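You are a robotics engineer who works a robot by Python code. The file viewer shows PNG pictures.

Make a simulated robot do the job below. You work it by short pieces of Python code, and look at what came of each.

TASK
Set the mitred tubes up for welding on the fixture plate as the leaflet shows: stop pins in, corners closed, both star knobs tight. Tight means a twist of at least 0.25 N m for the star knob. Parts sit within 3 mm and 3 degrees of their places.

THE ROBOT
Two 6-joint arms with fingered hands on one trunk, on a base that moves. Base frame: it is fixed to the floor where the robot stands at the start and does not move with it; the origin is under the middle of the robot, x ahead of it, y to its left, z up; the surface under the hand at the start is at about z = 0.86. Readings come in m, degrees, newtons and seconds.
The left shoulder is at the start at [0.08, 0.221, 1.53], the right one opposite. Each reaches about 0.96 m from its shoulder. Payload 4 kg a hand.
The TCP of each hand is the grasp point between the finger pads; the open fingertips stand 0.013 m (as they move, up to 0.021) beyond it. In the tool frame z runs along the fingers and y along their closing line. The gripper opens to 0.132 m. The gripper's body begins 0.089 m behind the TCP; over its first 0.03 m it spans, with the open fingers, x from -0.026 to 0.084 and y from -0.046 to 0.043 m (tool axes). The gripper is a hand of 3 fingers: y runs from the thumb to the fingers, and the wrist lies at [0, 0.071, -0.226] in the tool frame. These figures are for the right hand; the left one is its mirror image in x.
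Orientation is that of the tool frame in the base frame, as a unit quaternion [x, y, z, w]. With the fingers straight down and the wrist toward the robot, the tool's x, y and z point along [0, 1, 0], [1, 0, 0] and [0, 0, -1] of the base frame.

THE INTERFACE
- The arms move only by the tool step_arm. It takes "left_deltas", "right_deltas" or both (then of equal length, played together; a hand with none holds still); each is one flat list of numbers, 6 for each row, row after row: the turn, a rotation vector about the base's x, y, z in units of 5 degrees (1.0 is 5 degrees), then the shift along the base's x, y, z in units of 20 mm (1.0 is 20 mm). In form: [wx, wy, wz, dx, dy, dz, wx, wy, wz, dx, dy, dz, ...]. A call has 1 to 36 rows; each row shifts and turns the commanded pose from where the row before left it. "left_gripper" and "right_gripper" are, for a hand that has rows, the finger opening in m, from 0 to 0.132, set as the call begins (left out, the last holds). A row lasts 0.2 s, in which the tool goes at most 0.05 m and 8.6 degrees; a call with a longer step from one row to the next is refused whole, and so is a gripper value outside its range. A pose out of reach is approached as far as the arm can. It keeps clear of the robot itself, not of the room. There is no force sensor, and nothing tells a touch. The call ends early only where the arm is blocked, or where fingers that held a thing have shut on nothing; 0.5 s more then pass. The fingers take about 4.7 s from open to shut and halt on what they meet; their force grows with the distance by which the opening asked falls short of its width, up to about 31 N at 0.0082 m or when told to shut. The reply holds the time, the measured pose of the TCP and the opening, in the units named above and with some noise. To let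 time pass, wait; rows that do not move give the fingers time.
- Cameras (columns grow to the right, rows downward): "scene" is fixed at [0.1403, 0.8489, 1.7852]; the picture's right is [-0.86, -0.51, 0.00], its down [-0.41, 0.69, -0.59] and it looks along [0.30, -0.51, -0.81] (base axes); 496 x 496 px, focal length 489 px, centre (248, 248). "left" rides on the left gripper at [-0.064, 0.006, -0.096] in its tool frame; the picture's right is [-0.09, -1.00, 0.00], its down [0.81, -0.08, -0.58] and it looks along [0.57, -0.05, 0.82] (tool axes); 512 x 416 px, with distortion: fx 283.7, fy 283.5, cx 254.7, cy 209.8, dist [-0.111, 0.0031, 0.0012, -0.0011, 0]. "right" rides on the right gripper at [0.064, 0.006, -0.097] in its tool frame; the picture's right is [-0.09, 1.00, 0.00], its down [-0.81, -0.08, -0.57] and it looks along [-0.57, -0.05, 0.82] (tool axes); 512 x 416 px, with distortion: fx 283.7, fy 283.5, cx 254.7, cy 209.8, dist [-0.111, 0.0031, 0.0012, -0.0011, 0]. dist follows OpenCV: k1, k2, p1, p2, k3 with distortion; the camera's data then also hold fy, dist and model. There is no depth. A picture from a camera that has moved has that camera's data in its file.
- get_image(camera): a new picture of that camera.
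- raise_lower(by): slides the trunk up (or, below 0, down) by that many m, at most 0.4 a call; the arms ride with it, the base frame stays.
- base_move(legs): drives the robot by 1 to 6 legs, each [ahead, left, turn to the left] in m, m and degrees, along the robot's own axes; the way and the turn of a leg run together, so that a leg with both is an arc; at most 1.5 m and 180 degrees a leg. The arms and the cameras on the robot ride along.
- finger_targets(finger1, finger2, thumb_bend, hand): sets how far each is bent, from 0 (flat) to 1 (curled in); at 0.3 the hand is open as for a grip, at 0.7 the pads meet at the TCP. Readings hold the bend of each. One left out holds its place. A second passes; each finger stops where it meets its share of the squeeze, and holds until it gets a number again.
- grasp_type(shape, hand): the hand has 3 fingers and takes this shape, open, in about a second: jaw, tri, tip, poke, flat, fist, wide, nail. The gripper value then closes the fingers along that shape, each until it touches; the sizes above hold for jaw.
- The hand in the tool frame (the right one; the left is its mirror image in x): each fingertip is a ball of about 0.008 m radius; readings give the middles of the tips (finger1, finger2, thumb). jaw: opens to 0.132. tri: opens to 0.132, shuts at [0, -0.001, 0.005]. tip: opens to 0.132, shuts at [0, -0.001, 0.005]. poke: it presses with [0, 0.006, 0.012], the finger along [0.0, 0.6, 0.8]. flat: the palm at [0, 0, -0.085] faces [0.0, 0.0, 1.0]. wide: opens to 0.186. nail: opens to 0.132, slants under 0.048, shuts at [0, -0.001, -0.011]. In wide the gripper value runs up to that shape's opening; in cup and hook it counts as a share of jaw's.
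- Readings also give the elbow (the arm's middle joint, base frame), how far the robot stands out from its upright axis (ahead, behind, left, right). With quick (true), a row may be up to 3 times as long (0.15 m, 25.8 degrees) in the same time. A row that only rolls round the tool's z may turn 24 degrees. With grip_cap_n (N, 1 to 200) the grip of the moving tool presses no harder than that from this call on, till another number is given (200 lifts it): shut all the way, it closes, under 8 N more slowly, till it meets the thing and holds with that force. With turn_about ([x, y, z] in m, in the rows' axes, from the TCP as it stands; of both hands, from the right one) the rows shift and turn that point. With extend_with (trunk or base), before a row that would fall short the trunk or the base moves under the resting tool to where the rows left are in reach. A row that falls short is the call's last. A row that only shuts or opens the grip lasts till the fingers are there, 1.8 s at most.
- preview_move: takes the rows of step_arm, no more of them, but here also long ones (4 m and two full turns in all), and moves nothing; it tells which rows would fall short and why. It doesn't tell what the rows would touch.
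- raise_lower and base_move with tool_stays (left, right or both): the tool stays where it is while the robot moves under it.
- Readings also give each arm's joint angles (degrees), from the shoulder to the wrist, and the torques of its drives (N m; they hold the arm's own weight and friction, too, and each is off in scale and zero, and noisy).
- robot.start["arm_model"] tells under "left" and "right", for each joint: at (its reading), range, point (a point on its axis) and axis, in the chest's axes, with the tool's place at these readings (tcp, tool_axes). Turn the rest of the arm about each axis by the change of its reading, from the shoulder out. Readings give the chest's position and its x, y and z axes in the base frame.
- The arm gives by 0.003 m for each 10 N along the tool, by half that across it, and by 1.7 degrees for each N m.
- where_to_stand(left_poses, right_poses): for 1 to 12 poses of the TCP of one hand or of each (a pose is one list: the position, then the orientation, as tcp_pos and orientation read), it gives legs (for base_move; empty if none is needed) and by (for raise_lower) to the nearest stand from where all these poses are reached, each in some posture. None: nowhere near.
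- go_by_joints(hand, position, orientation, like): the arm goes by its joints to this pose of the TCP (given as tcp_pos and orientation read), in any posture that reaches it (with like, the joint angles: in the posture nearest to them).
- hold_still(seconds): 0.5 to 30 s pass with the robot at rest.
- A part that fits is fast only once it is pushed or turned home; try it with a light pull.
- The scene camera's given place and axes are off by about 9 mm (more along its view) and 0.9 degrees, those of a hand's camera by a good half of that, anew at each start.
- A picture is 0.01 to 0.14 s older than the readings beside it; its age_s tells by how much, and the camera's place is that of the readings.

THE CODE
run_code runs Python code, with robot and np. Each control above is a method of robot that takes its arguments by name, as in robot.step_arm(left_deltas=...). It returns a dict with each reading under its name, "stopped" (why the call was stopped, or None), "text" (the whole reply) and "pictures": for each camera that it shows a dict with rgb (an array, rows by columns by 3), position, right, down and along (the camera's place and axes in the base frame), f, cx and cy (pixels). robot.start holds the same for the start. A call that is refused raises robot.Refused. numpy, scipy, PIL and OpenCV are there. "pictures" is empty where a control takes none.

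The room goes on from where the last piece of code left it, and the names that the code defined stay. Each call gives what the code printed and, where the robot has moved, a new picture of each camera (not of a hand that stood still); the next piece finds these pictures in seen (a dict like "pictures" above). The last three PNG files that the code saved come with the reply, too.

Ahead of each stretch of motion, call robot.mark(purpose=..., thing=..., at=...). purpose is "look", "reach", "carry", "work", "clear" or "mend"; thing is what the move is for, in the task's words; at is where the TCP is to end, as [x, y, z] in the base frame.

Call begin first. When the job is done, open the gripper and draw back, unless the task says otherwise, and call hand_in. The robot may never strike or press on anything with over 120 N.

Request:
begin()

```text
The code runs in /workdir/runs/start0.
t: 0.0
left_tcp_pos: [0.3054, 0.7212, 0.9963]
left_orientation: [0.707, 0.707, -0.001, 0.001]
left_finger_gap: 0.1319
left_shape: jaw
left_bend: [0.3, 0.3, 0.3]
left_fingertips: [[-0.0118, 0.0739, 0.0051], [0.0116, 0.0738, 0.0054], [-0.0003, -0.0753, 0.0034]]
left_joint angles: [59.6, 32.5, 0.0, 62.2, -36.8, -112.7, -68.7]
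left_joint torques: [0.4, 21.84, -0.96, 7.61, -0.44, -0.21, -0.25]
left_elbow: [0.1988, 0.4226, 1.2356]
right_tcp_pos: [0.6118, 0.0041, 0.9857]
right_orientation: [0.706, 0.708, -0.001, 0.0]
right_finger_gap: 0.132
right_shape: jaw
right_bend: [0.3, 0.3, 0.3]
right_fingertips: [[0.0122, 0.074, 0.0047], [-0.0127, 0.0747, 0.0043], [0.0005, -0.0745, 0.0041]]
right_joint angles: [-20.5, 50.3, 0.0, 28.0, 14.4, -115.7, 22.3]
right_joint torques: [0.71, 20.11, -3.56, 5.5, 0.58, -0.18, -0.25]
right_elbow: [0.3708, -0.1121, 1.3171]
trunk travel left (down, up): [-0.783, 0.057]
robot x, y, heading: [0.0008, -0.0, 0.0]
stands out: [0.747, 0.29, 0.773, 0.31]
chest position: [0.0044, 0.0022, 1.5297]
chest axes: [[1.0, 0.0, -0.0028], [0.0, 1.0, -0.002], [0.0028, 0.002, 1.0]]
at 0 s; pictures: scene, right, left
```

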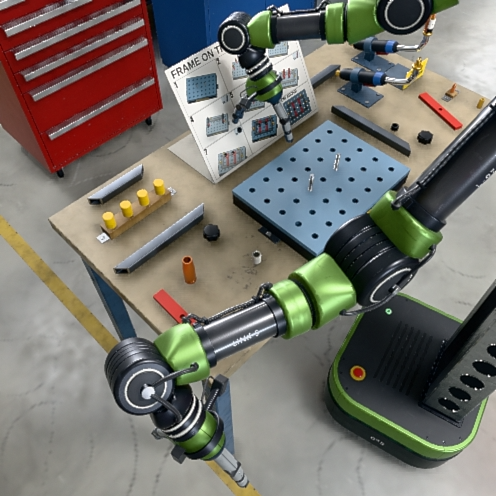

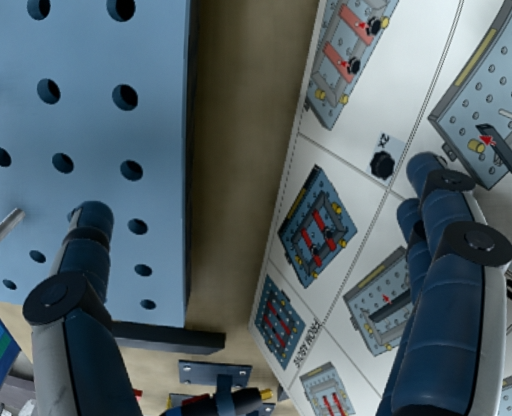

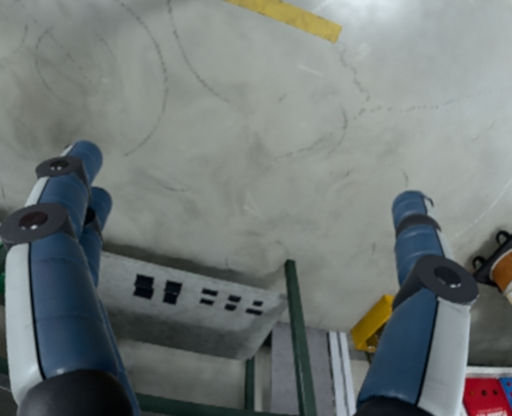

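```python
from PIL import Image
import cv2, json
print(robot.start.keys())
P=robot.start['pictures']
for k in P:
    print(k,{a:b for a,b in P[k].items() if a!='rgb'})
def save(rgb,name,box=None,s=2):
    im=Image.fromarray(np.asarray(rgb).astype(np.uint8))
    if box: im=im.crop(box)
    im=im.resize((int(im.width*s),int(im.height*s)),Image.LANCZOS); im.save(name)
save(P['scene']['rgb'],'a.png',(150,20,340,200),6)
save(P['scene']['rgb'],'b.png',(40,130,300,350),4)
save(P['scene']['rgb'],'c.png',(280,10,496,230),5)
print(robot.start['arm_model'])
```

```text
dict_keys(['stopped', 'text', 't', 'left_tcp_pos', 'left_orientation', 'left_finger_gap', 'left_shape', 'left_bend', 'left_fingertips', 'left_joint angles', 'left_joint torques', 'left_elbow', 'right_tcp_pos', 'right_orientation', 'right_finger_gap', 'right_shape', 'right_bend', 'right_fingertips', 'right_joint angles', 'right_joint torques', 'right_elbow', 'trunk travel left (down, up)', 'robot x, y, heading', 'stands out', 'chest position', 'chest axes', 'pictures', 'arm_model'])
scene {'position': array([0.1403, 0.8489, 1.7852]), 'right': array([-0.8599, -0.5105,  0.    ]), 'down': array([-0.4113,  0.6928, -0.5924]), 'along': array([ 0.3024, -0.5094, -0.8057]), 'f': 488.9, 'cx': 248.0, 'cy': 248.0, 'age_s': 0.071}
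right {'position': array([0.6198, 0.0677, 1.0814]), 'right': array([ 9.957e-01, -9.280e-02, -4.000e-04]), 'down': array([-0.0755, -0.8134,  0.5768]), 'along': array([-0.0539, -0.5743, -0.8169]), 'f': 283.7, 'cx': 254.7, 'cy': 209.8, 'fy': 283.5, 'dist': array([-0.111 ,  0.0031,  0.0012, -0.0011,  0.    ]), 'model': 'radial', 'age_s': 0.037}
left {'position': array([0.3105, 0.6572, 1.0935]), 'right': array([-9.957e-01, -9.230e-02,  6.000e-04]), 'down': array([-0.0752,  0.8152,  0.5743]), 'along': array([-0.0535,  0.5718, -0.8186]), 'f': 283.7, 'cx': 254.7, 'cy': 209.8, 'fy': 283.5, 'dist': array([-0.111 ,  0.0031,  0.0012, -0.0011,  0.    ]), 'model': 'radial', 'age_s': 0.04}
{'left': {'at': [59.59, 32.46, 0.0, 62.22, -36.84, -112.68, -68.68], 'range': [[-107.0, 107.0], [-66.0, 124.0], [0.0, 0.0], [2.0, 147.0], [-164.0, 164.0], [-115.0, 115.0], [-172.0, 172.0]], 'point': [[0.0754, 0.2176, 0.1044], [0.0757, 0.2178, 0.0008], [0.1065, 0.2701, -0.0939], [0.1946, 0.4196, -0.2945], [0.2515, 0.5164, -0.3231], [0.3688, 0.7162, -0.3033], [0.324, 0.7164, -0.3572]], 'axis': [[-0.0028, -0.002, 1.0], [0.8624, -0.5062, 0.0014], [0.0, 0.0, 0.0], [0.8624, -0.5062, 0.0014], [-0.5043, -0.8594, -0.0847], [0.7166, -0.3617, -0.5963], [0.639, -0.0022, 0.7692]], 'slides': [False, False, False, False, False, False, False], 'tcp': [0.2992, 0.7169, -0.5293], 'tool_axes': [[-0.0001, 1.0, 0.0029], [1.0, 0.0001, 0.0049], [0.0049, 0.0029, -1.0]]}, 'right': {'at': [-20.45, 50.28, 0.0, 28.04, 14.44, -115.67, 22.3], 'range': [[-107.0, 107.0], [-66.0, 124.0], [0.0, 0.0], [2.0, 147.0], [-164.0, 164.0], [-115.0, 115.0], [-172.0, 172.0]], 'point': [[0.0754, -0.2241, 0.1035], [0.0757, -0.2239, -0.0001], [0.157, -0.1935, -0.0717], [0.3692, -0.1142, -0.2095], [0.4626, -0.0793, -0.2685], [0.6761, 0.0004, -0.3148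], [0.6314, 0.0005, -0.3686]], 'axis': [[0.0028, 0.002, -1.0], [0.3495, -0.9369, -0.0009], [0.0, 0.0, 0.0], [0.3495, -0.9369, -0.0009], [0.9181, 0.3426, -0.1992], [0.2918, -0.9245, -0.2451], [-0.6394, 0.002, -0.7689]], 'slides': [False, False, False, False, False, False, False], 'tcp': [0.6064, 0.001, -0.5407], 'tool_axes': [[-0.0001, 1.0, 0.0027], [1.0, 0.0001, 0.0044], [0.0044, 0.0027, -1.0]]}}
at 0 s; pictures: a.png, b.png, c.png
```

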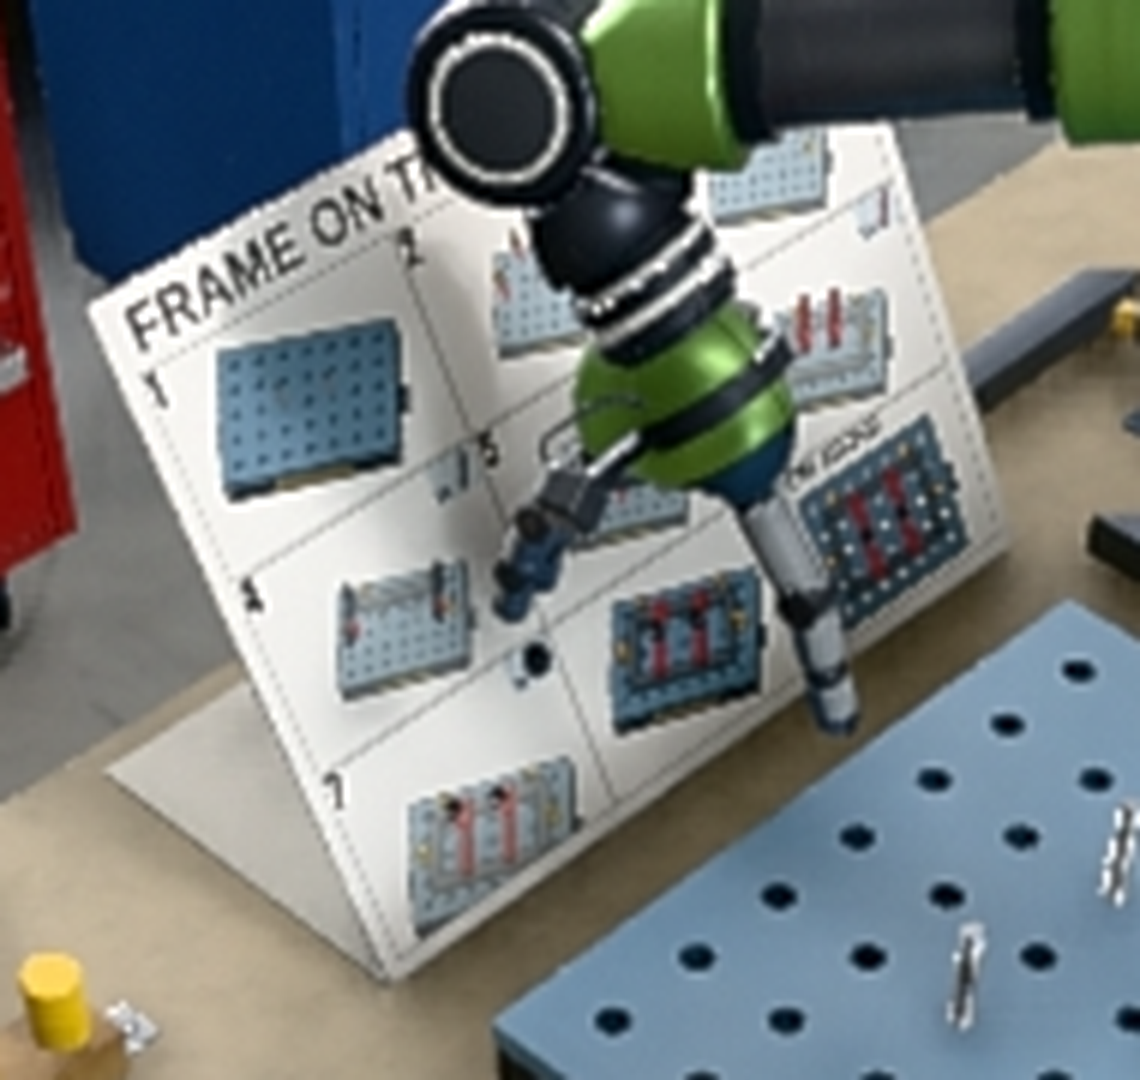

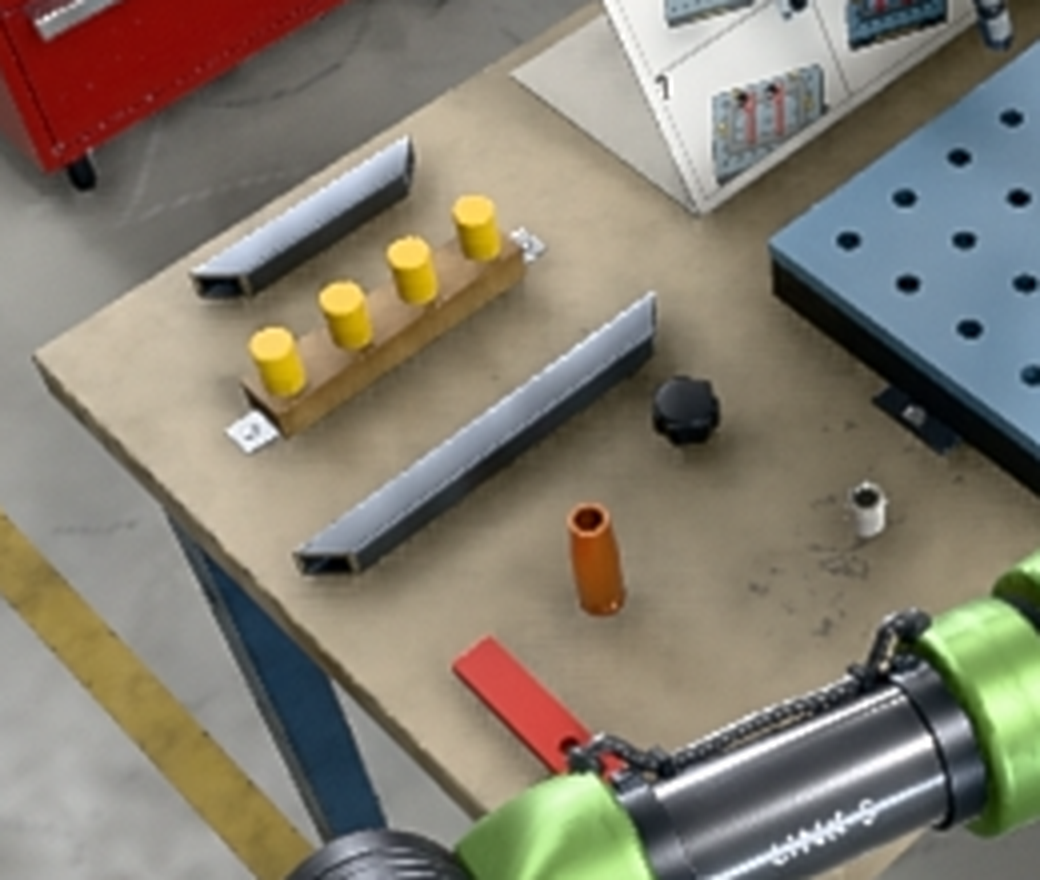

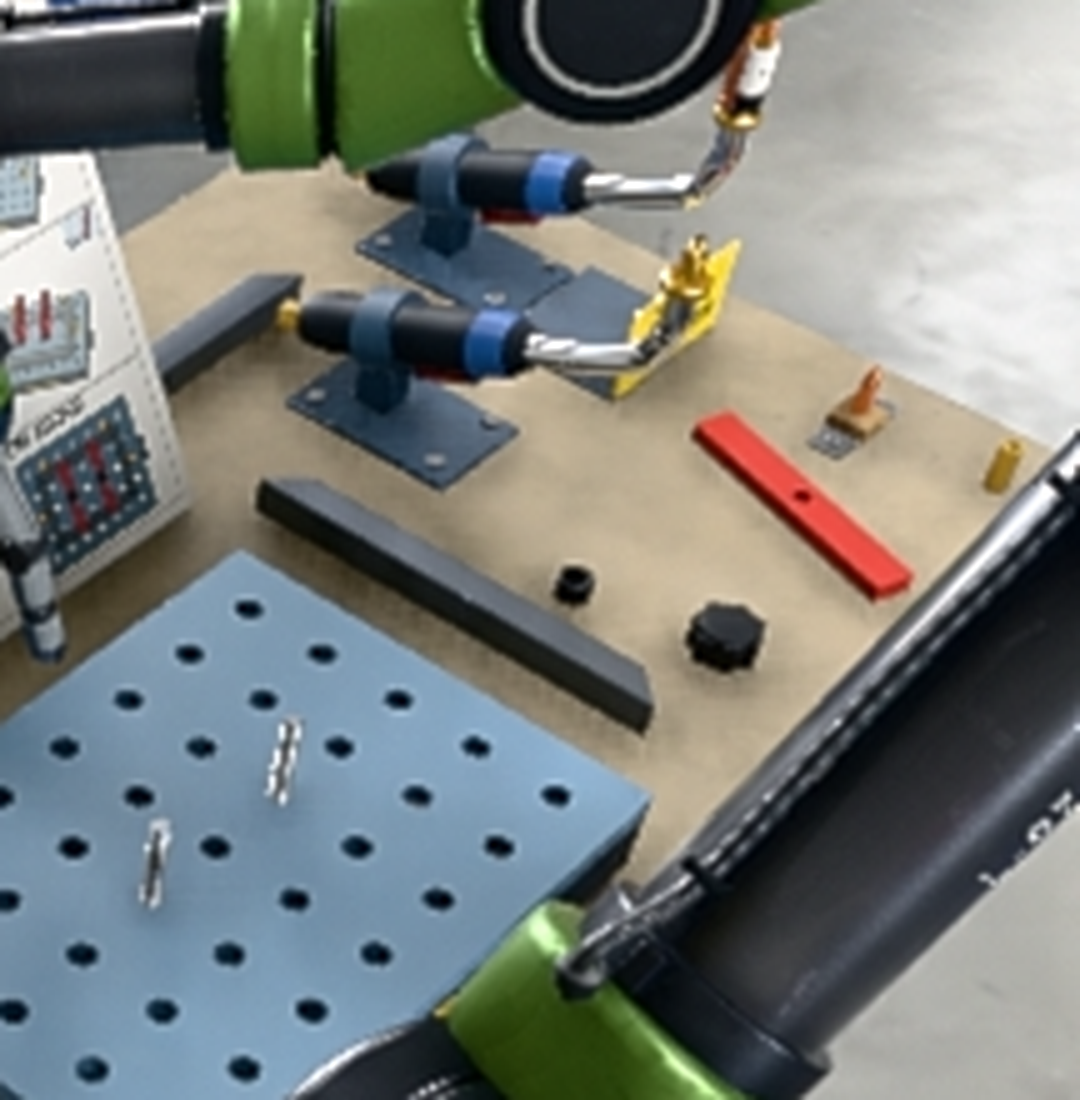

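```python
from scipy.spatial.transform import Rotation as Rot
from scipy.optimize import least_squares
def grab(cam,n=4):
    ims=[];
    for i in range(n):
        r=robot.get_image(camera=cam); p=r['pictures'][cam]; ims.append(p['rgb'].astype(np.float32))
    p=dict(p); p['rgb']=np.mean(ims,0); p['cam']=cam; p['reading']={k:v for k,v in r.items() if k not in('pictures','text')}
    return p
def Kd(p):
    K=np.array([[p['f'],0,p['cx']],[0,p.get('fy',p['f']),p['cy']],[0,0,1.]])
    return K,np.array(p.get('dist',np.zeros(5)),float)
def Rc(p):
    M=np.array([p['right'],p['down'],p['along']],float).T
    u,s,vt=np.linalg.svd(M); return u@vt
def ray(p,uv):
    K,d=Kd(p); uv=np.array(uv,float).reshape(-1,1,2)
    n=cv2.undistortPointsIter(uv,K,d,None,None,(cv2.TERM_CRITERIA_COUNT|cv2.TERM_CRITERIA_EPS,50,1e-9)).reshape(-1,2)
    return np.c_[n,np.ones(len(n))]@Rc(p).T
def onz(p,uv,z):
    r=ray(p,uv); o=np.array(p['position']); t=(z-o[2])/r[:,2]
    return o+r*t[:,None]
def proj(p,X):
    X=np.array(X,float).reshape(-1,3); c=(X-np.array(p['position']))@Rc(p)
    K,d=Kd(p); x=c[:,0]/c[:,2]; y=c[:,1]/c[:,2]; r2=x*x+y*y
    f=1+d[0]*r2+d[1]*r2*r2
    xd=x*f+2*d[2]*x*y+d[3]*(r2+2*x*x); yd=y*f+d[2]*(r2+2*y*y)+2*d[3]*x*y
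    out=np.c_[K[0,0]*xd+K[0,2],K[1,1]*yd+K[1,2]]
    out[(c[:,2]<=0)|(r2>3.0)]=-1000
    return out
def rect(p,o,ex,ey,w,h,res):
    U,V=np.meshgrid(np.arange(int(w/res))*res,np.arange(int(h/res))*res)
    X=np.array(o)+U.reshape(-1,1)*np.array(ex)+V.reshape(-1,1)*np.array(ey)
    m=proj(p,X).astype(np.float32).reshape(U.shape+(2,))
    return cv2.remap(np.asarray(p['rgb'],np.float32),m[...,0],m[...,1],cv2.INTER_CUBIC).clip(0,255)
np.set_printoptions(precision=4,suppress=True,linewidth=150)
r=robot.get_image(camera='scene'); print(r.keys()); print(r['text'])
S0=grab('scene',8); R0=grab('right',8)
save(R0['rgb'],'a.png',(240,0,512,416),3)
save(S0['rgb'],'b.png',None,2.4)
print(onz(S0,[(232.5,191),(328,120),(410,170)],0.86))
print(onz(S0,[(252,190),(266,179.5),(329.5,131.7),(391,169)],0.86))
```

```text
dict_keys(['stopped', 'text', 'taken', 'pictures'])
taken
[[ 0.6146  0.128   0.86  ]
 [ 0.5234 -0.2522  0.86  ]
 [ 0.2484 -0.1777  0.86  ]]
[[ 0.5733  0.0994  0.86  ]
 [ 0.5607  0.0484  0.86  ]
 [ 0.4978 -0.2079  0.86  ]
 [ 0.2932 -0.1554  0.86  ]]
at 0 s; pictures: a.png, b.png
```

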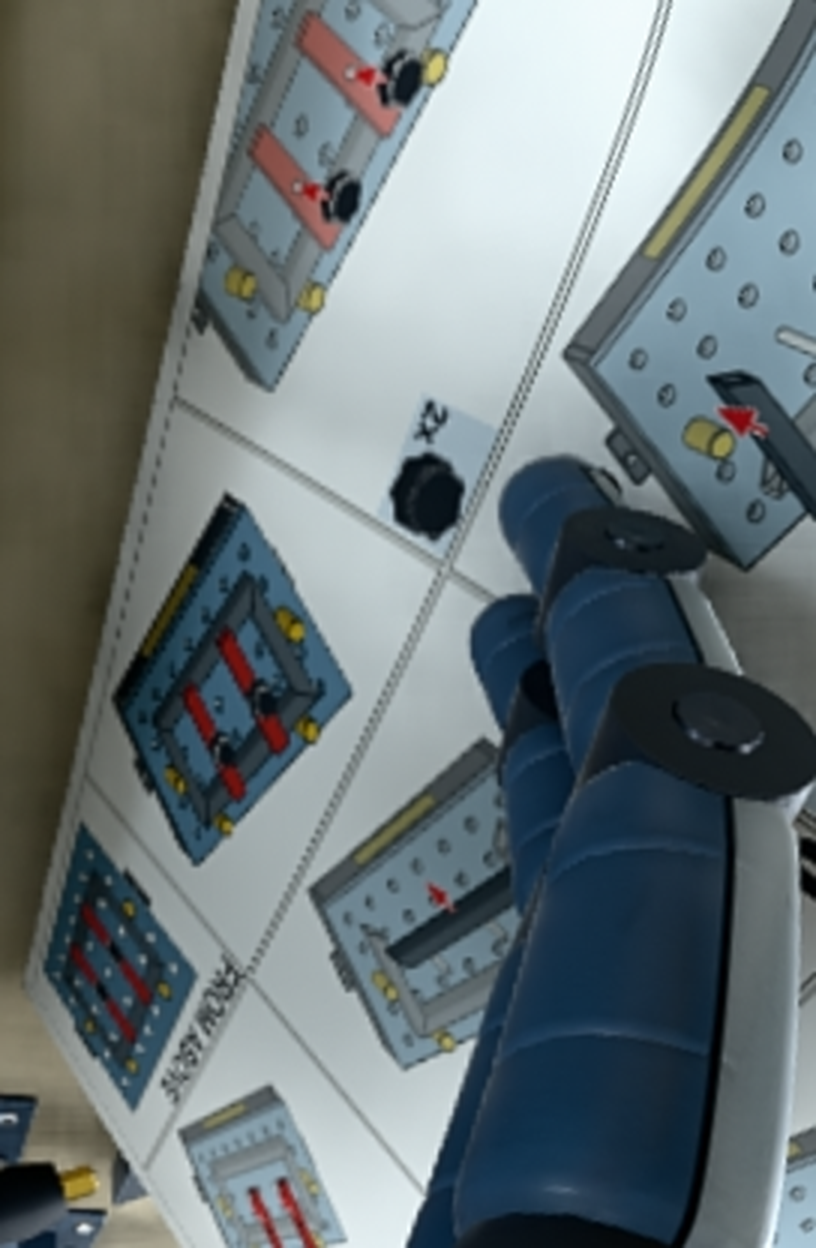

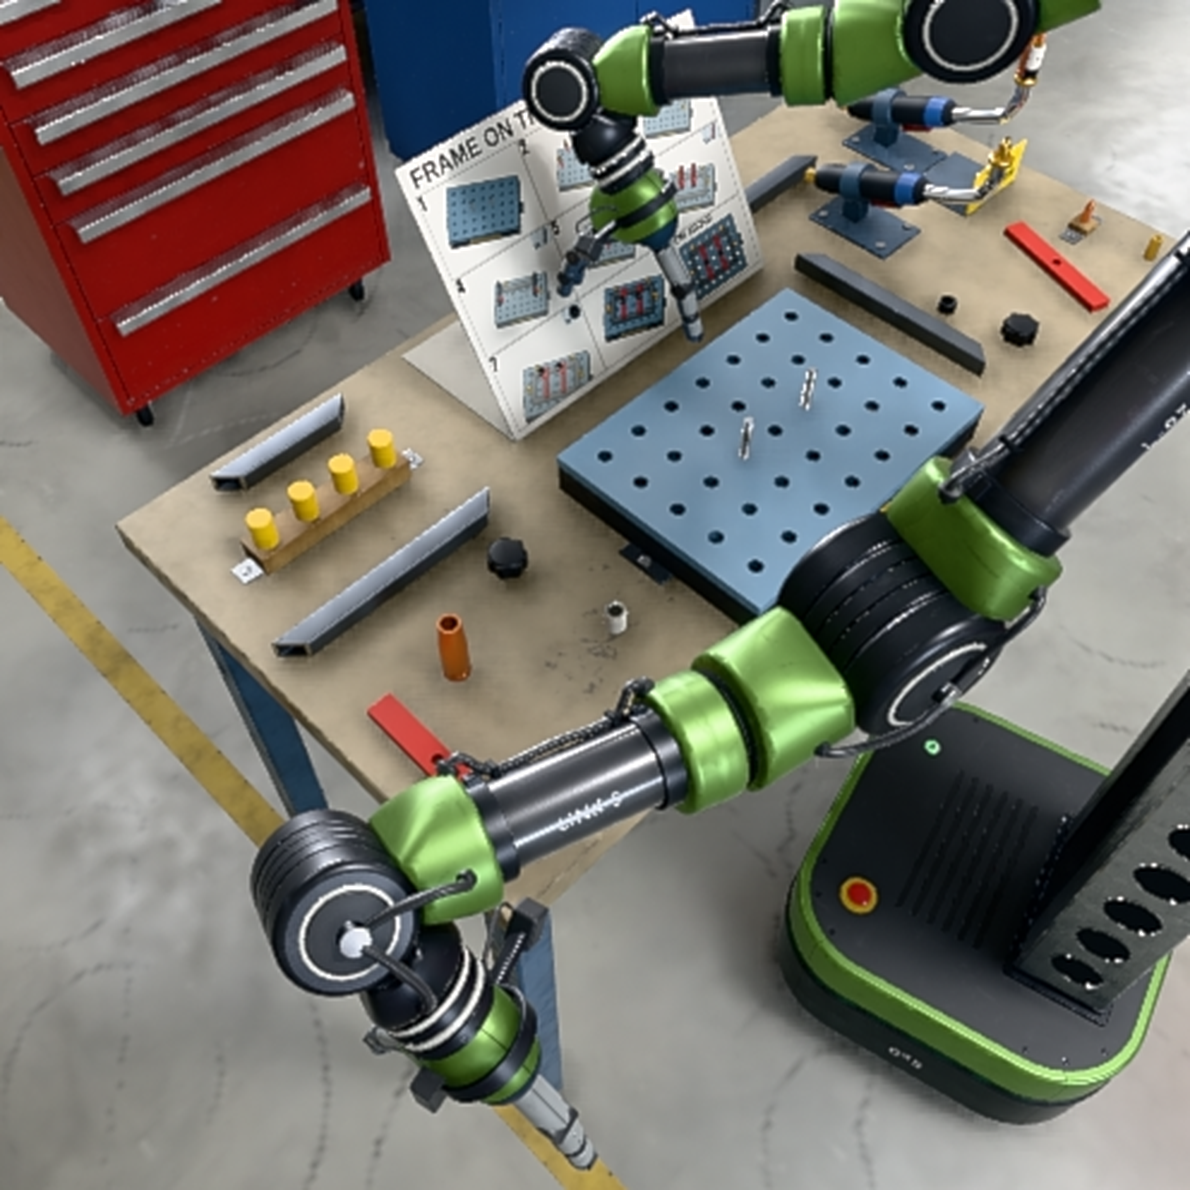

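```python
from scipy import ndimage as ndi
def blob(p,uv,rad,frac=0.5,ch=2):
    g=np.asarray(p['rgb'],float)[...,ch]; u,v=uv
    for it in range(3):
        Y,X=np.mgrid[:g.shape[0],:g.shape[1]]
        d=np.hypot(X-u,Y-v); m=d<rad
        bg=np.median(g[(d>rad*0.9)&(d<rad*1.15)]); lo=np.percentile(g[m],3)
        w=np.clip((bg-g)/(bg-lo)*2-0.4,0,1)*m
        u=(w*X).sum()/w.sum(); v=(w*Y).sum()/w.sum()
    return np.array([u,v])
# (row from far side, col from left)
hs={(0,0):(605,456),(0,1):(639,430),(0,2):(671,406),(0,3):(703,383),(0,4):(733,360),(0,5):(763,338),(0,6):(791,316),
(1,0):(641,482),(1,1):(674,456),(1,2):(707,431),(1,3):(738,406),(1,4):(768,383),(1,5):(798,360),(1,6):(827,338),
(2,0):(678,509),(2,1):(711,482),(2,3):(775,431),(2,5):(835,383),(2,6):(863,360),
(3,0):(716,537),(3,1):(749,509),(3,2):(781,482),(3,3):(813,456),(3,4):(843,430),(3,5):(872,406),(3,6):(900,382),
(4,0):(756,566),(4,1):(789,537),(4,2):(821,509),(4,3):(852,482),(4,4):(882,456),(4,5):(911,430),(4,6):(938,406)}
HS={k:blob(S0,np.array(v)/2.4-0.3,6) for k,v in hs.items()}
def grid(par,ij):
    x,y,z,th=par[:4]; ij=np.array(ij,float).reshape(-1,2)
    a=(2-ij[:,0])*0.05; b=(3-ij[:,1])*0.05
    return np.c_[x+a*np.cos(th)-b*np.sin(th),y+a*np.sin(th)+b*np.cos(th),np.full(len(a),z)]
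f=least_squares(lambda q:(proj(S0,grid(q,list(HS)))-np.array(list(HS.values()))).ravel(),[0.42,0,0.9,0]); print(f.x,np.degrees(f.x[3]),np.std(f.fun))
print(proj(R0,grid(f.x,[(0,j) for j in range(7)])))
save(R0['rgb'],'a.png',(0,0,260,416),3)
```

```text
[ 0.4187  0.017   0.9083 -0.2435] -13.949793097515713 0.12263129847452447
[[107.5099 -90.1205]
 [100.7849  -0.451 ]
 [106.6319  91.2195]
 [114.8601 164.8156]
 [122.7831 221.54  ]
 [129.7709 265.3461]
 [135.7777 299.6384]]
at 0 s; pictures: a.png
```

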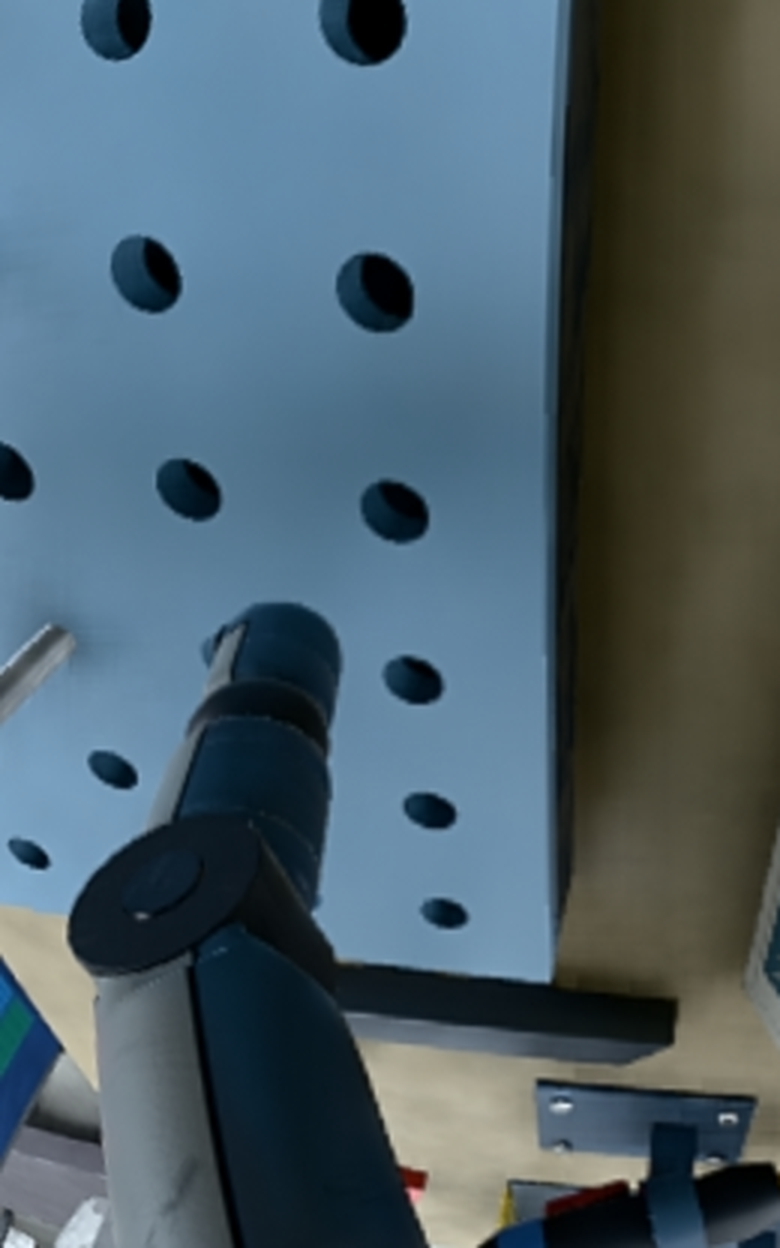

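```python
hr={(0,2):(375,292),(0,3):(395,511),(0,4):(414,680),(0,5):(430,810),(0,6):(444,913),(1,2):(146,274),(1,3):(189,489),(2,5):(112,769),(3,6):(29,853)}
HR={k:blob(R0,np.array(v)/3-0.33,{2:19,3:17,4:14,5:12,6:11}[k[1]]) for k,v in hr.items()}
f2=least_squares(lambda q:(proj(R0,grid(q,list(HR)))-np.array(list(HR.values()))).ravel(),f.x); print(f2.x,np.degrees(f2.x[3]),np.std(f2.fun)); print(f2.fun)
PL=f2.x.copy()
def adj(p,q):
    p=dict(p); R=Rot.from_rotvec(q[:3]).as_matrix()@Rc(p)
    p['right'],p['down'],p['along']=R.T; p['position']=np.array(p['position'])+q[3:6]; return p
g=least_squares(lambda q:np.r_[(proj(adj(S0,q),grid(PL,list(HS)))-np.array(list(HS.values()))).ravel()/0.2,q[:3]/0.012,q[3:]/0.009],np.zeros(6)); print(g.x,np.std(g.fun))
SQ=g.x; Sa=adj(S0,SQ)
print('hole dia',np.linalg.norm(np.diff(onz(R0,[(336/3,290/3),(414/3,294/3)],PL[2]),axis=0)))
print('plate corner top',onz(Sa,[(150+495/6,20+1020/6)],PL[2]))
for z in (0.85,0.86,0.87): print(z,'leaflet corners',onz(Sa,[(150+392/6,20+982/6),(150+1012/6,20+548/6)],z), onz(R0,[(248,328)],z))
top=rect(Sa,[0.95,0.7,0.86],[0,-1,0],[-1,0,0],1.4,0.95,0.001)
save(top,'a.png',None,1)
AM=robot.start['arm_model']
def fk(hand,q,full=False):
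    m=AM[hand]; R=np.eye(3); t=np.zeros(3); pts=[]
    for i in range(7):
        p=np.array(m['point'][i]); pts.append(R@p+t)
        if i==2: continue
        a=np.array(m['axis'][i]); Ri=Rot.from_rotvec(a/np.linalg.norm(a)*np.radians(q[i]-m['at'][i])).as_matrix()
        t=t+R@(p-Ri@p); R=R@Ri
    pos=R@np.array(m['tcp'])+t; Rt=R@np.array(m['tool_axes']).T
    return (pos,Rt,pts) if full else (pos,Rt)
```

```text
[ 0.43    0.0114  0.9096 -0.24  ] -13.748998547009274 0.5398291020412499
[-0.0702  0.4435  0.3163  0.8276  0.2048  0.4336  0.526   0.1964  0.2045 -0.3728 -1.2174 -0.6923  0.0722  0.1096  0.2608 -0.5056  0.0798 -1.1086]
[ 0.0036  0.0066  0.0028  0.0143 -0.0083  0.0076] 0.3395409984224405
hole dia 0.016139332248311485
plate corner top [[0.6024 0.1583 0.9096]]
0.85 leaflet corners [[ 0.6833  0.1164  0.85  ]
 [ 0.5801 -0.2906  0.85  ]] [[ 0.5754 -0.3036  0.85  ]]
0.86 leaflet corners [[ 0.6777  0.1241  0.86  ]
 [ 0.5756 -0.2786  0.86  ]] [[ 0.5773 -0.2875  0.86  ]]
0.87 leaflet corners [[ 0.6721  0.1318  0.87  ]
 [ 0.5711 -0.2666  0.87  ]] [[ 0.5792 -0.2715  0.87  ]]
at 0 s; pictures: a.png
```

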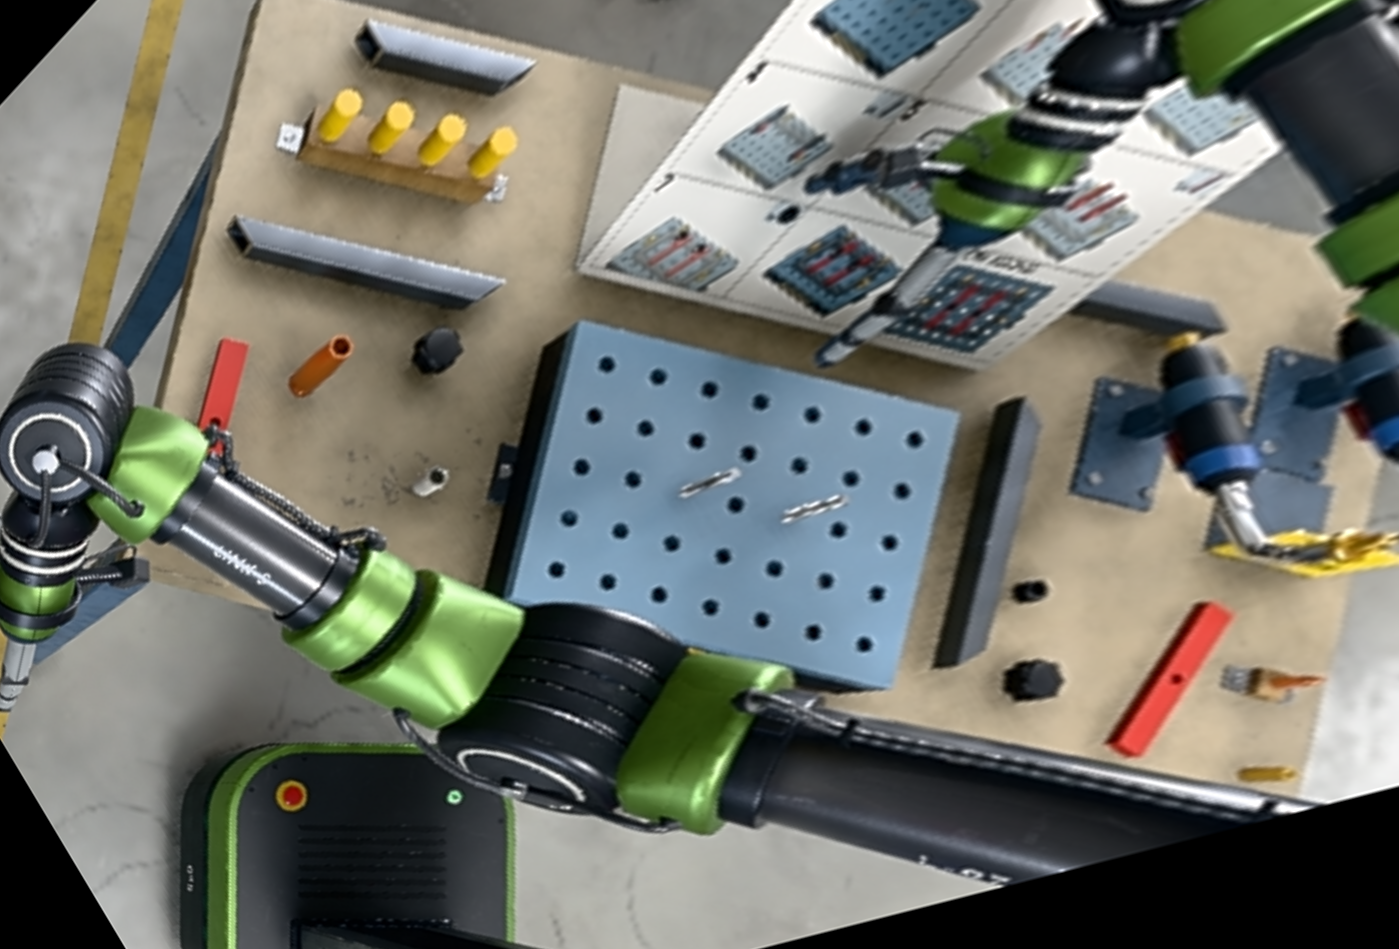

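```python
th=PL[3]; EU=np.array([np.cos(th),np.sin(th),0]); EV=np.array([-np.sin(th),np.cos(th),0]); EZ=np.array([0,0,1.])
BL=np.array([0.6777,0.1241,0.86])
rr=ray(Sa,[(164.7,70.5)])[0]; t=((BL-Sa['position'])@EV)/(rr@EV); TL=Sa['position']+t*rr; print(TL,np.linalg.norm(TL-BL),np.degrees(np.arctan2(TL[2]-0.86,(TL-BL)@EU)))
dn=(BL-TL)/np.linalg.norm(TL-BL)
save(rect(Sa,TL+EV*0.01,-EV,dn,0.44,0.38,0.0004),'a.png',None,1)
save(rect(R0,TL+EV*0.01,-EV,dn,0.44,0.38,0.0004),'b.png',None,1)
def Ryaw(yaw,tilt=0,roll=0):
    # yaw: heading of tool y (thumb->fingers) in deg ; tilt about tool x ; roll about tool y
    a=np.radians(yaw); y=np.array([np.cos(a),np.sin(a),0]); z=np.array([0,0,-1.]); x=np.cross(y,z)
    return np.c_[x,y,z]@Rot.from_euler('XY',[tilt,roll],degrees=True).as_matrix()
CH=np.array(robot.start['chest position']); CA=np.array(robot.start['chest axes']).T
idx=[0,1,3,4,5,6]
def ik(hand,pos,R,q0=None,ch=None,ca=None):
    ch=CH if ch is None else ch; ca=CA if ca is None else ca
    m=AM[hand]; rg=np.array(m['range'])[idx]; q0=np.array(m['at'] if q0 is None else q0,float)
    pc=ca.T@(np.array(pos)-ch); Rcc=ca.T@R
    def res(x):
        q=np.zeros(7); q[idx]=x; p,Rt=fk(hand,q)
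        return np.r_[(p-pc)*1000,np.degrees(Rot.from_matrix(Rt@Rcc.T).as_rotvec())*3]
    s=least_squares(res,np.clip(q0[idx],rg[:,0]+.1,rg[:,1]-.1),bounds=(rg[:,0],rg[:,1]),max_nfev=40)
    q=np.zeros(7); q[idx]=s.x; return q,np.linalg.norm(s.fun)
import time
t0=time.time()
for hand,pos in (('left',(0.44,0.06,0.96)),('right',(0.42,-0.04,0.96)),('left',(0.81,0.37,0.91))):
    print(hand,pos)
    for sgn in (1,-1):
        q=None
        for yaw in range(0,241,30):
            q,e=ik(hand,pos,Ryaw(sgn*yaw),q); print(sgn*yaw,np.round(q),round(e,1))
print(time.time()-t0)
```

```text
[0.8239 0.0883 1.1226] 0.302694228942218 60.17345499111893
left (0.44, 0.06, 0.96)
0 [ -22.    0.    0.   98.   17. -115.   30.] 65.9
30 [ -18.    4.    0.   95.   33. -115.   61.] 30.4
60 [ -14.    4.    0.   97.   41. -109.   85.] 0.0
90 [-14.  -1.   0. 103.  39. -90. 108.] 0.0
120 [-17.  -6.   0. 108.  27. -72. 135.] 0.0
150 [-23.  -9.   0. 110.   5. -62. 172.] 0.0
180 [-13. -13.   0. 111.  16. -54. 172.] 75.2
210 [ -3. -21.   0. 110.  32. -36. 172.] 143.1
240 [-34.   2.   0.  99. 139. 101.  86.] 0.0
0 [ -22.    0.    0.   98.   17. -115.   30.] 65.9
-30 [ -24.   -1.    0.   99.   -4. -115.   -8.] 75.1
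-60 [ -28.    2.    0.   97.  -24. -115.  -44.] 54.2
-90 [ -32.    5.    0.   95.  -37. -115.  -71.] 11.2
-120 [ -34.    2.    0.   99.  -41. -101.  -94.] 0.0
-150 [ -33.   -4.    0.  105.  -35.  -83. -118.] 0.0
-180 [ -29.   -8.    0.  109.  -20.  -67. -149.] 0.0
-210 [ -29.  -10.    0.  111.   -9.  -60. -172.] 30.5
-240 [ -40.  -16.    0.  111.  -21.  -48. -172.] 103.8
right (0.42, -0.04, 0.96)
0 [ -24.   53.    0.    2.   16. -115.   23.] 91.0
30 [ -28.   53.    0.    2.   -1. -115.   -2.] 88.8
60 [ -33.   53.    0.    2.  -18. -115.  -26.] 91.8
90 [ -37.   52.    0.    2.  -32. -109.  -48.] 103.7
120 [-40.  51.   0.   2. -42. -99. -70.] 121.6
150 [-42.  51.   0.   2. -45. -86. -93.] 142.9
180 [ -38.   52.    0.    2.  -35.  -71. -127.] 162.9
210 [ -31.   53.    0.    2.   -8.  -61. -172.] 172.3
240 [ -40.   51.    0.    2.  -19.  -59. -172.] 192.7
0 [ -24.   53.    0.    2.   16. -115.   23.] 91.0
-30 [ -19.   52.    0.    2.   30. -110.   46.] 101.8
-60 [ -16.   52.    0.    2.   41. -101.   67.] 119.2
-90 [-15.  51.   0.   2.  45. -88.  90.] 140.2
-120 [-17.  52.   0.   2.  37. -73. 122.] 160.7
-150 [-26.  53.   0.   2.   6. -61. 172.] 171.6
-180 [-18.  52.   0.   2.  18. -60. 172.] 188.9
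-210 [ -9.  48.   0.   2.  32. -56. 172.] 224.8
-240 [ -0.  41.   0.   2.  51. -48. 172.] 266.7
left (0.81, 0.37, 0.91)
0 [ 11.  55.   0.  12.  -7. -79.  -9.] 115.7
30 [ 13.  55.   0.  12.  11. -78.  14.] 114.7
60 [ 15.  55.   0.  12.  27. -72.  35.] 105.8
90 [ 16.  54.   0.  12.  41. -62.  55.] 90.8
120 [ 16.  53.   0.  12.  49. -48.  75.] 73.0
150 [ 15.  52.   0.  12.  50. -32.  99.] 56.9
180 [ 13.  52.   0.  12.  25. -17. 146.] 47.5
210 [ 14.  55.   0.   3.  19.  -7. 172.] 64.0
240 [  8.  52.   0.  12. 129.  35.  87.] 60.1
0 [ 11.  55.   0.  12.  -7. -79.  -9.] 115.7
-30 [  9.  55.   0.  12. -24. -74. -30.] 108.4
-60 [  8.  54.   0.  12. -38. -64. -50.] 94.5
-90 [  7.  53.   0.  12. -48. -51. -70.] 77.0
-120 [  8.  52.   0.  12. -51. -35. -92.] 60.1
-150 [  10.   52.    0.   12.  -36.  -20. -131.] 48.8
-180 [  10.   54.    0.    7.  -15.  -11. -172.] 55.6
-210 [  15.   52.    0.   12. -130.   32.  -81.] 56.9
-240 [  16.   53.    0.   12. -131.   48. -105.] 73.0
0.9632289409637451
at 0 s; pictures: a.png, b.png
```

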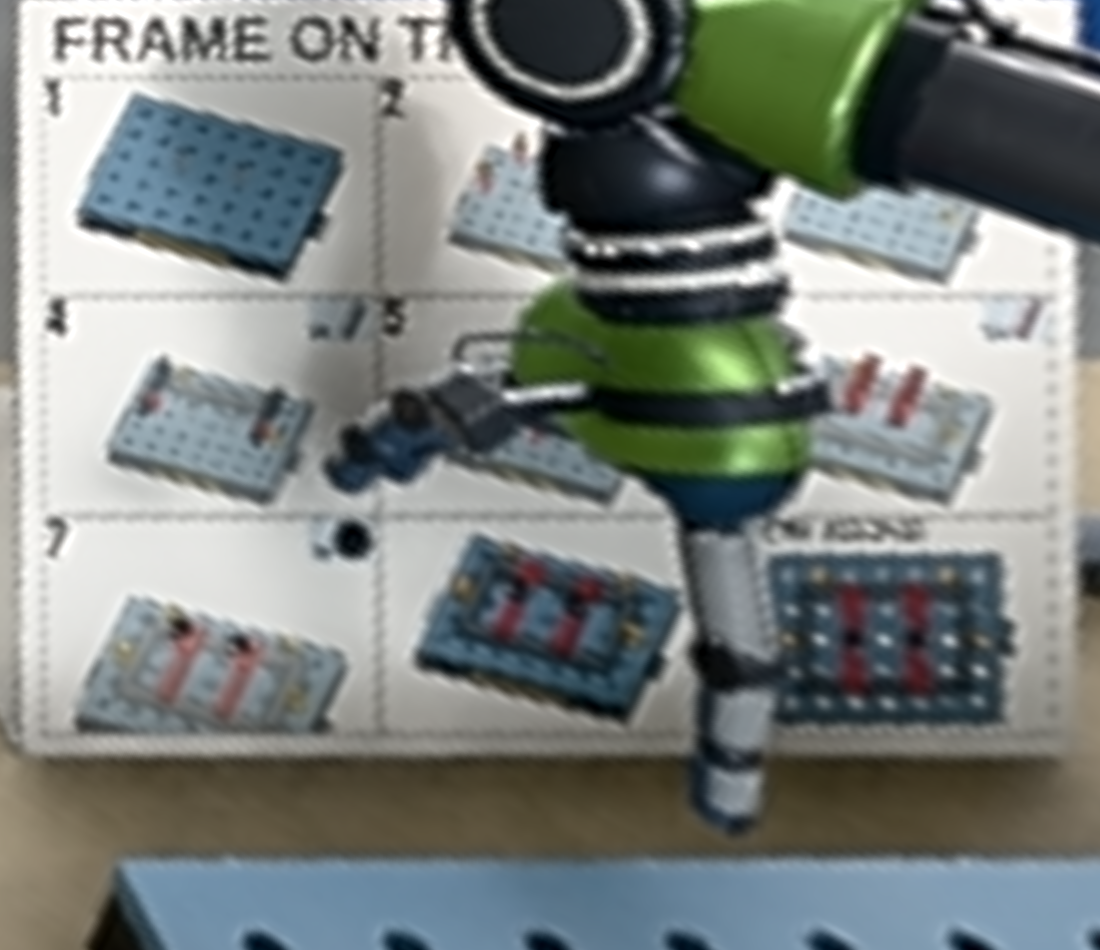

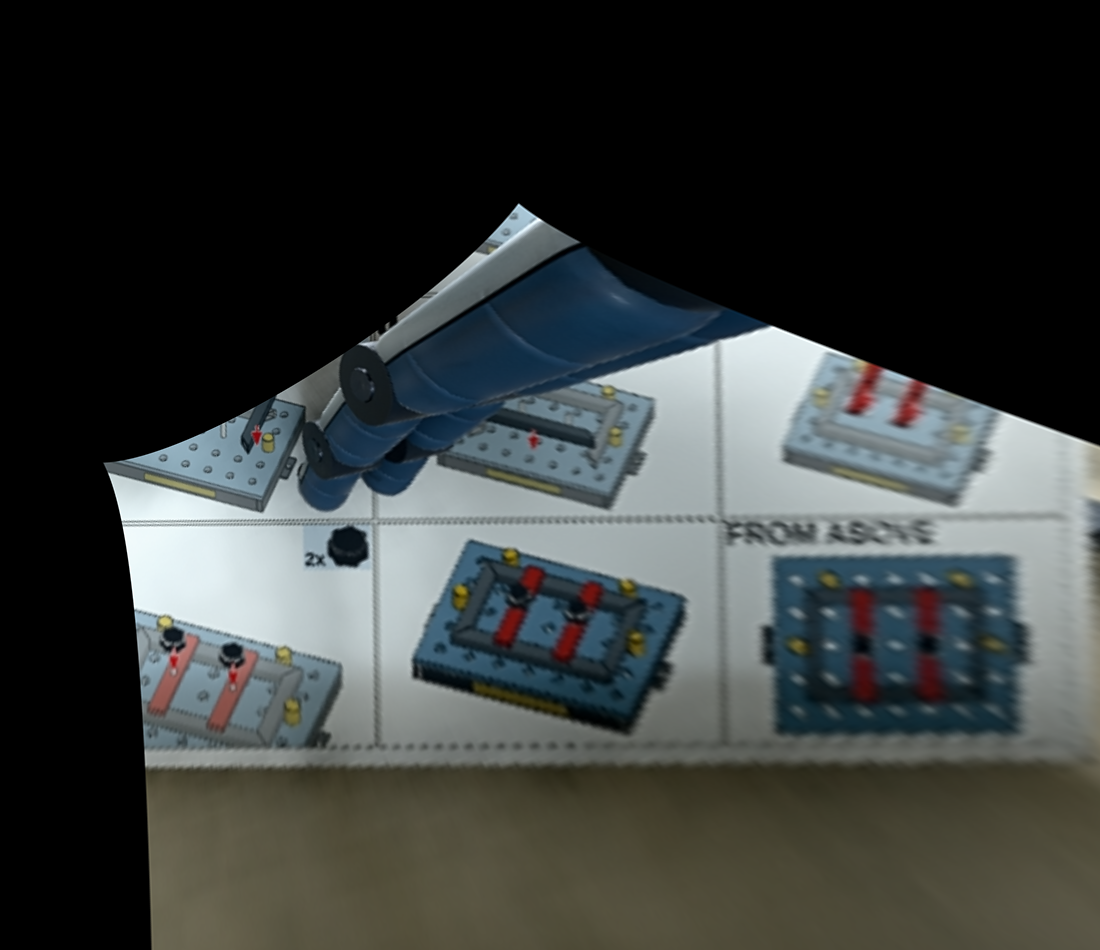

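```python
def sb(u,v): return (40+(u+.5)/4-.5,130+(v+.5)/4-.5)
def sc(u,v): return (280+(u+.5)/5-.5,10+(v+.5)/5-.5)
def height(p,uvb,uvt,zb):
    B=onz(p,[uvb],zb)[0]
    s=least_squares(lambda h:(proj(p,B+EZ*h[0])[0]-uvt),[0.02]); return B,s.x[0]
print('rack',height(Sa,sb(287,437),sb(280,405),0.86))
print('tube',height(Sa,sb(357,573),sb(353,552),0.86), height(Sa,sc(645,732),sc(652,702),0.86))
print('nozzle',height(Sa,sb(602,597),sb(589,518),0.86))
print('white',height(Sa,sb(868,521),sb(867,495),0.86))
print('stud',height(Sa,sc(150,902),sc(160,823),0.91),height(Sa,sc(277,797),sc(293,720),0.91))
for z in (0.92,0.93): print('pins',onz(Sa,[sb(274,347),sb(342,300),sb(408,255),sb(474,213)],z))
print('LS',onz(Sa,[sb(193,274),sb(411,135),sb(408,172),sb(243,276)],0.882))
print('LL',onz(Sa,[sb(297,551),sb(654,292),sb(654,332),sb(353,552)],0.882))
print('RL',onz(Sa,[sc(260,480),sc(652,702),sc(642,665),sc(318,480)],0.882))
print('RS',onz(Sa,[sc(255,275),sc(303,275),sc(165,365),sc(155,343)],0.882))
print('Rstrap',onz(Sa,[sc(695,428),sc(728,410),sc(912,575),sc(877,593),sc(802,495)],0.868))
print('Lstrap',onz(Sa,[sb(453,662),sb(490,636),sb(570,748)],0.868))
print('knobs',onz(Sa,[sb(686,402),sc(727,626)],0.89))
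def ikbest(hand,pos,R,dz=0,side=None,ch=None,ca=None):
    ch=(CH if ch is None else ch)+EZ*dz
    best=None
    sg=1 if hand=='left' else -1
    az=np.degrees(np.arctan2(pos[1]-sg*0.22,pos[0]-0.08))*sg
    for s in ([1,-1] if side is None else [side]):
        q,e=ik(hand,pos,R,[az,15,0,85,35*s,-80,110*s],ch,ca)
        if best is None or e<best[1]: best=(q,e)
    return best
def rmap(hand,pos,dzs=(0.057,0,-0.06,-0.12,-0.18)):
    print(hand,pos)
    for dz in dzs:
        print('%6.3f'%dz,''.join('#' if ikbest(hand,pos,Ryaw(y),dz)[1]<0.5 else '.' for y in np.arange(-13.75,346,15)))
print('       -14   76    166   256')
for a in [('left',(0.79,0.385,0.91)),('left',(0.75,0.24,0.91)),('left',(0.87,0.27,0.878)),('left',(0.68,0.34,0.878)),('left',(0.551,0.085,0.935)),('left',(0.503,-0.11,0.935)),('left',(0.466,0.157,0.935)),('left',(0.394,-0.134,0.935))]: rmap(*a)
```

```text
rack (array([0.7918, 0.4029, 0.86  ]), np.float64(0.029528549658558008))
tube (array([0.6946, 0.4572, 0.86  ]), np.float64(0.02040073352723743)) (array([ 0.2816, -0.2351,  0.86  ]), np.float64(0.020978453759467545))
nozzle (array([0.5663, 0.3989, 0.86  ]), np.float64(0.0781380932896005))
white (array([0.464 , 0.2768, 0.86  ]), np.float64(0.025981202337009113))
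stud (array([0.441 , 0.0615, 0.91  ]), np.float64(0.05417545129436769)) (array([ 0.4182, -0.0361,  0.91  ]), np.float64(0.052409369802023154))
pins [[0.7998 0.3845 0.92  ]
 [0.7891 0.3362 0.92  ]
 [0.778  0.288  0.92  ]
 [0.765  0.24   0.92  ]]
pins [[0.7924 0.3897 0.93  ]
 [0.7818 0.342  0.93  ]
 [0.7708 0.2943 0.93  ]
 [0.758  0.2468 0.93  ]]
LS [[0.9094 0.3452 0.882 ]
 [0.8694 0.1789 0.882 ]
 [0.85   0.2067 0.882 ]
 [0.8817 0.3305 0.882 ]]
LL [[0.7199 0.472  0.882 ]
 [0.6562 0.2101 0.882 ]
 [0.6383 0.2368 0.882 ]
 [0.6927 0.4565 0.882 ]]
RL [[ 0.5447 -0.2952  0.882 ]
 [ 0.2834 -0.2339  0.882 ]
 [ 0.2982 -0.2591  0.882 ]
 [ 0.5157 -0.3127  0.882 ]]
RS [[ 0.6342 -0.4786  0.882 ]
 [ 0.6082 -0.4943  0.882 ]
 [ 0.6414 -0.3653  0.882 ]
 [ 0.6565 -0.382   0.882 ]]
Rstrap [[ 0.3461 -0.4939  0.868 ]
 [ 0.3347 -0.5213  0.868 ]
 [ 0.1939 -0.4285  0.868 ]
 [ 0.2065 -0.4028  0.868 ]
 [ 0.2705 -0.4657  0.868 ]]
Lstrap [[0.6084 0.479  0.868 ]
 [0.601  0.4553 0.868 ]
 [0.5231 0.4892 0.868 ]]
knobs [[ 0.5881  0.2768  0.89  ]
 [ 0.2678 -0.3036  0.89  ]]
       -14   76    166   256
left (0.79, 0.385, 0.91)
 0.057 ........................
 0.000 ........................
-0.060 ........................
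-0.120 ............##.#........
-0.180 ...........###.###......
left (0.75, 0.24, 0.91)
 0.057 ........................
 0.000 ............#.#.........
-0.060 .........####.####......
-0.120 ........#####.#####.....
-0.180 .......######.######....
left (0.87, 0.27, 0.878)
 0.057 ........................
 0.000 ........................
-0.060 ........................
-0.120 ........................
-0.180 ........................
left (0.68, 0.34, 0.878)
 0.057 ........................
 0.000 ..........########......
-0.060 ........######.######...
-0.120 ......########.#######..
-0.180 ......########.########.
left (0.551, 0.085, 0.935)
 0.057 ############.###########
 0.000 ....########.########...
-0.060 .....#######.#######....
-0.120 ......######.######.....
-0.180 .......#####.#####......
left (0.503, -0.11, 0.935)
 0.057 ..#################.....
 0.000 ########################
-0.060 ...#######.########.....
-0.120 ....######.#######......
-0.180 .....#####.######.......
left (0.466, 0.157, 0.935)
 0.057 ....########.#########..
 0.000 .....#######.#######....
-0.060 ......######.######.....
-0.120 .......#####.######.....
-0.180 ........####.#####......
left (0.394, -0.134, 0.935)
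 0.057 ##########.##########..#
 0.000 ..########.#######......
-0.060 ...#######.######.......
-0.120 ....######.#####........
-0.180 .....#####.#####........
at 0 s; pictures: none, as the robot has not moved
```

```python
def mkarm(hand):
    q=np.zeros(7); p,Rt,pts=fk(hand,q,True)
    ax=[]
    for i in range(7):
        q1=q.copy(); q1[i]=1
        ax.append(Rot.from_matrix(fk(hand,q1)[1]@np.linalg.inv(Rt)).as_rotvec()/np.radians(1))
    return dict(p=p,R=Rt,pts=np.array(pts),ax=np.array(ax),wt=Rt.T@(pts[5]-p))
ARM={h:mkarm(h) for h in ('left','right')}
for h in ARM: print(ARM[h])
```

```text
{'p': array([ 0.1693,  0.2197, -0.9342]), 'R': array([[ 0.0001,  0.7642,  0.645 ],
       [ 1.    , -0.0014,  0.0015],
       [ 0.002 ,  0.645 , -0.7642]]), 'pts': array([[ 0.0754,  0.2176,  0.1044],
       [ 0.0757,  0.2178,  0.0008],
       [ 0.076 ,  0.2181, -0.1117],
       [ 0.1147,  0.2186, -0.3741],
       [ 0.077 ,  0.2188, -0.4837],
       [ 0.0778,  0.2192, -0.7162],
       [ 0.078 ,  0.2194, -0.7863]]), 'ax': array([[-0.0028, -0.002 ,  1.    ],
       [-0.    , -1.    , -0.002 ],
       [ 0.    , -0.    ,  0.    ],
       [-0.    , -1.    , -0.002 ],
       [-0.0028, -0.002 ,  1.    ],
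       [-0.    , -1.    , -0.002 ],
       [-0.0029, -0.0021,  1.    ]]), 'wt': array([-0.    ,  0.0707, -0.2257])}
{'p': array([ 0.1691, -0.222 , -0.9351]), 'R': array([[-0.0003,  0.7643,  0.6449],
       [ 1.    , -0.001 ,  0.0016],
       [ 0.0019,  0.6449, -0.7643]]), 'pts': array([[ 0.0754, -0.2241,  0.1035],
       [ 0.0757, -0.2239, -0.0001],
       [ 0.076 , -0.2237, -0.1126],
       [ 0.1147, -0.2231, -0.3749],
       [ 0.077 , -0.2229, -0.4845],
       [ 0.0777, -0.2224, -0.7171],
       [ 0.0779, -0.2224, -0.787 ]]), 'ax': array([[ 0.0028,  0.002 , -1.    ],
       [ 0.0001, -1.    , -0.002 ],
       [ 0.    ,  0.    , -0.    ],
       [ 0.0001, -1.    , -0.002 ],
       [ 0.0028,  0.0019, -1.    ],
       [ 0.0003, -1.    , -0.0019],
       [ 0.0028,  0.0019, -1.    ]]), 'wt': array([ 0.    ,  0.0707, -0.2256])}
at 0 s; pictures: none, as the robot has not moved
```

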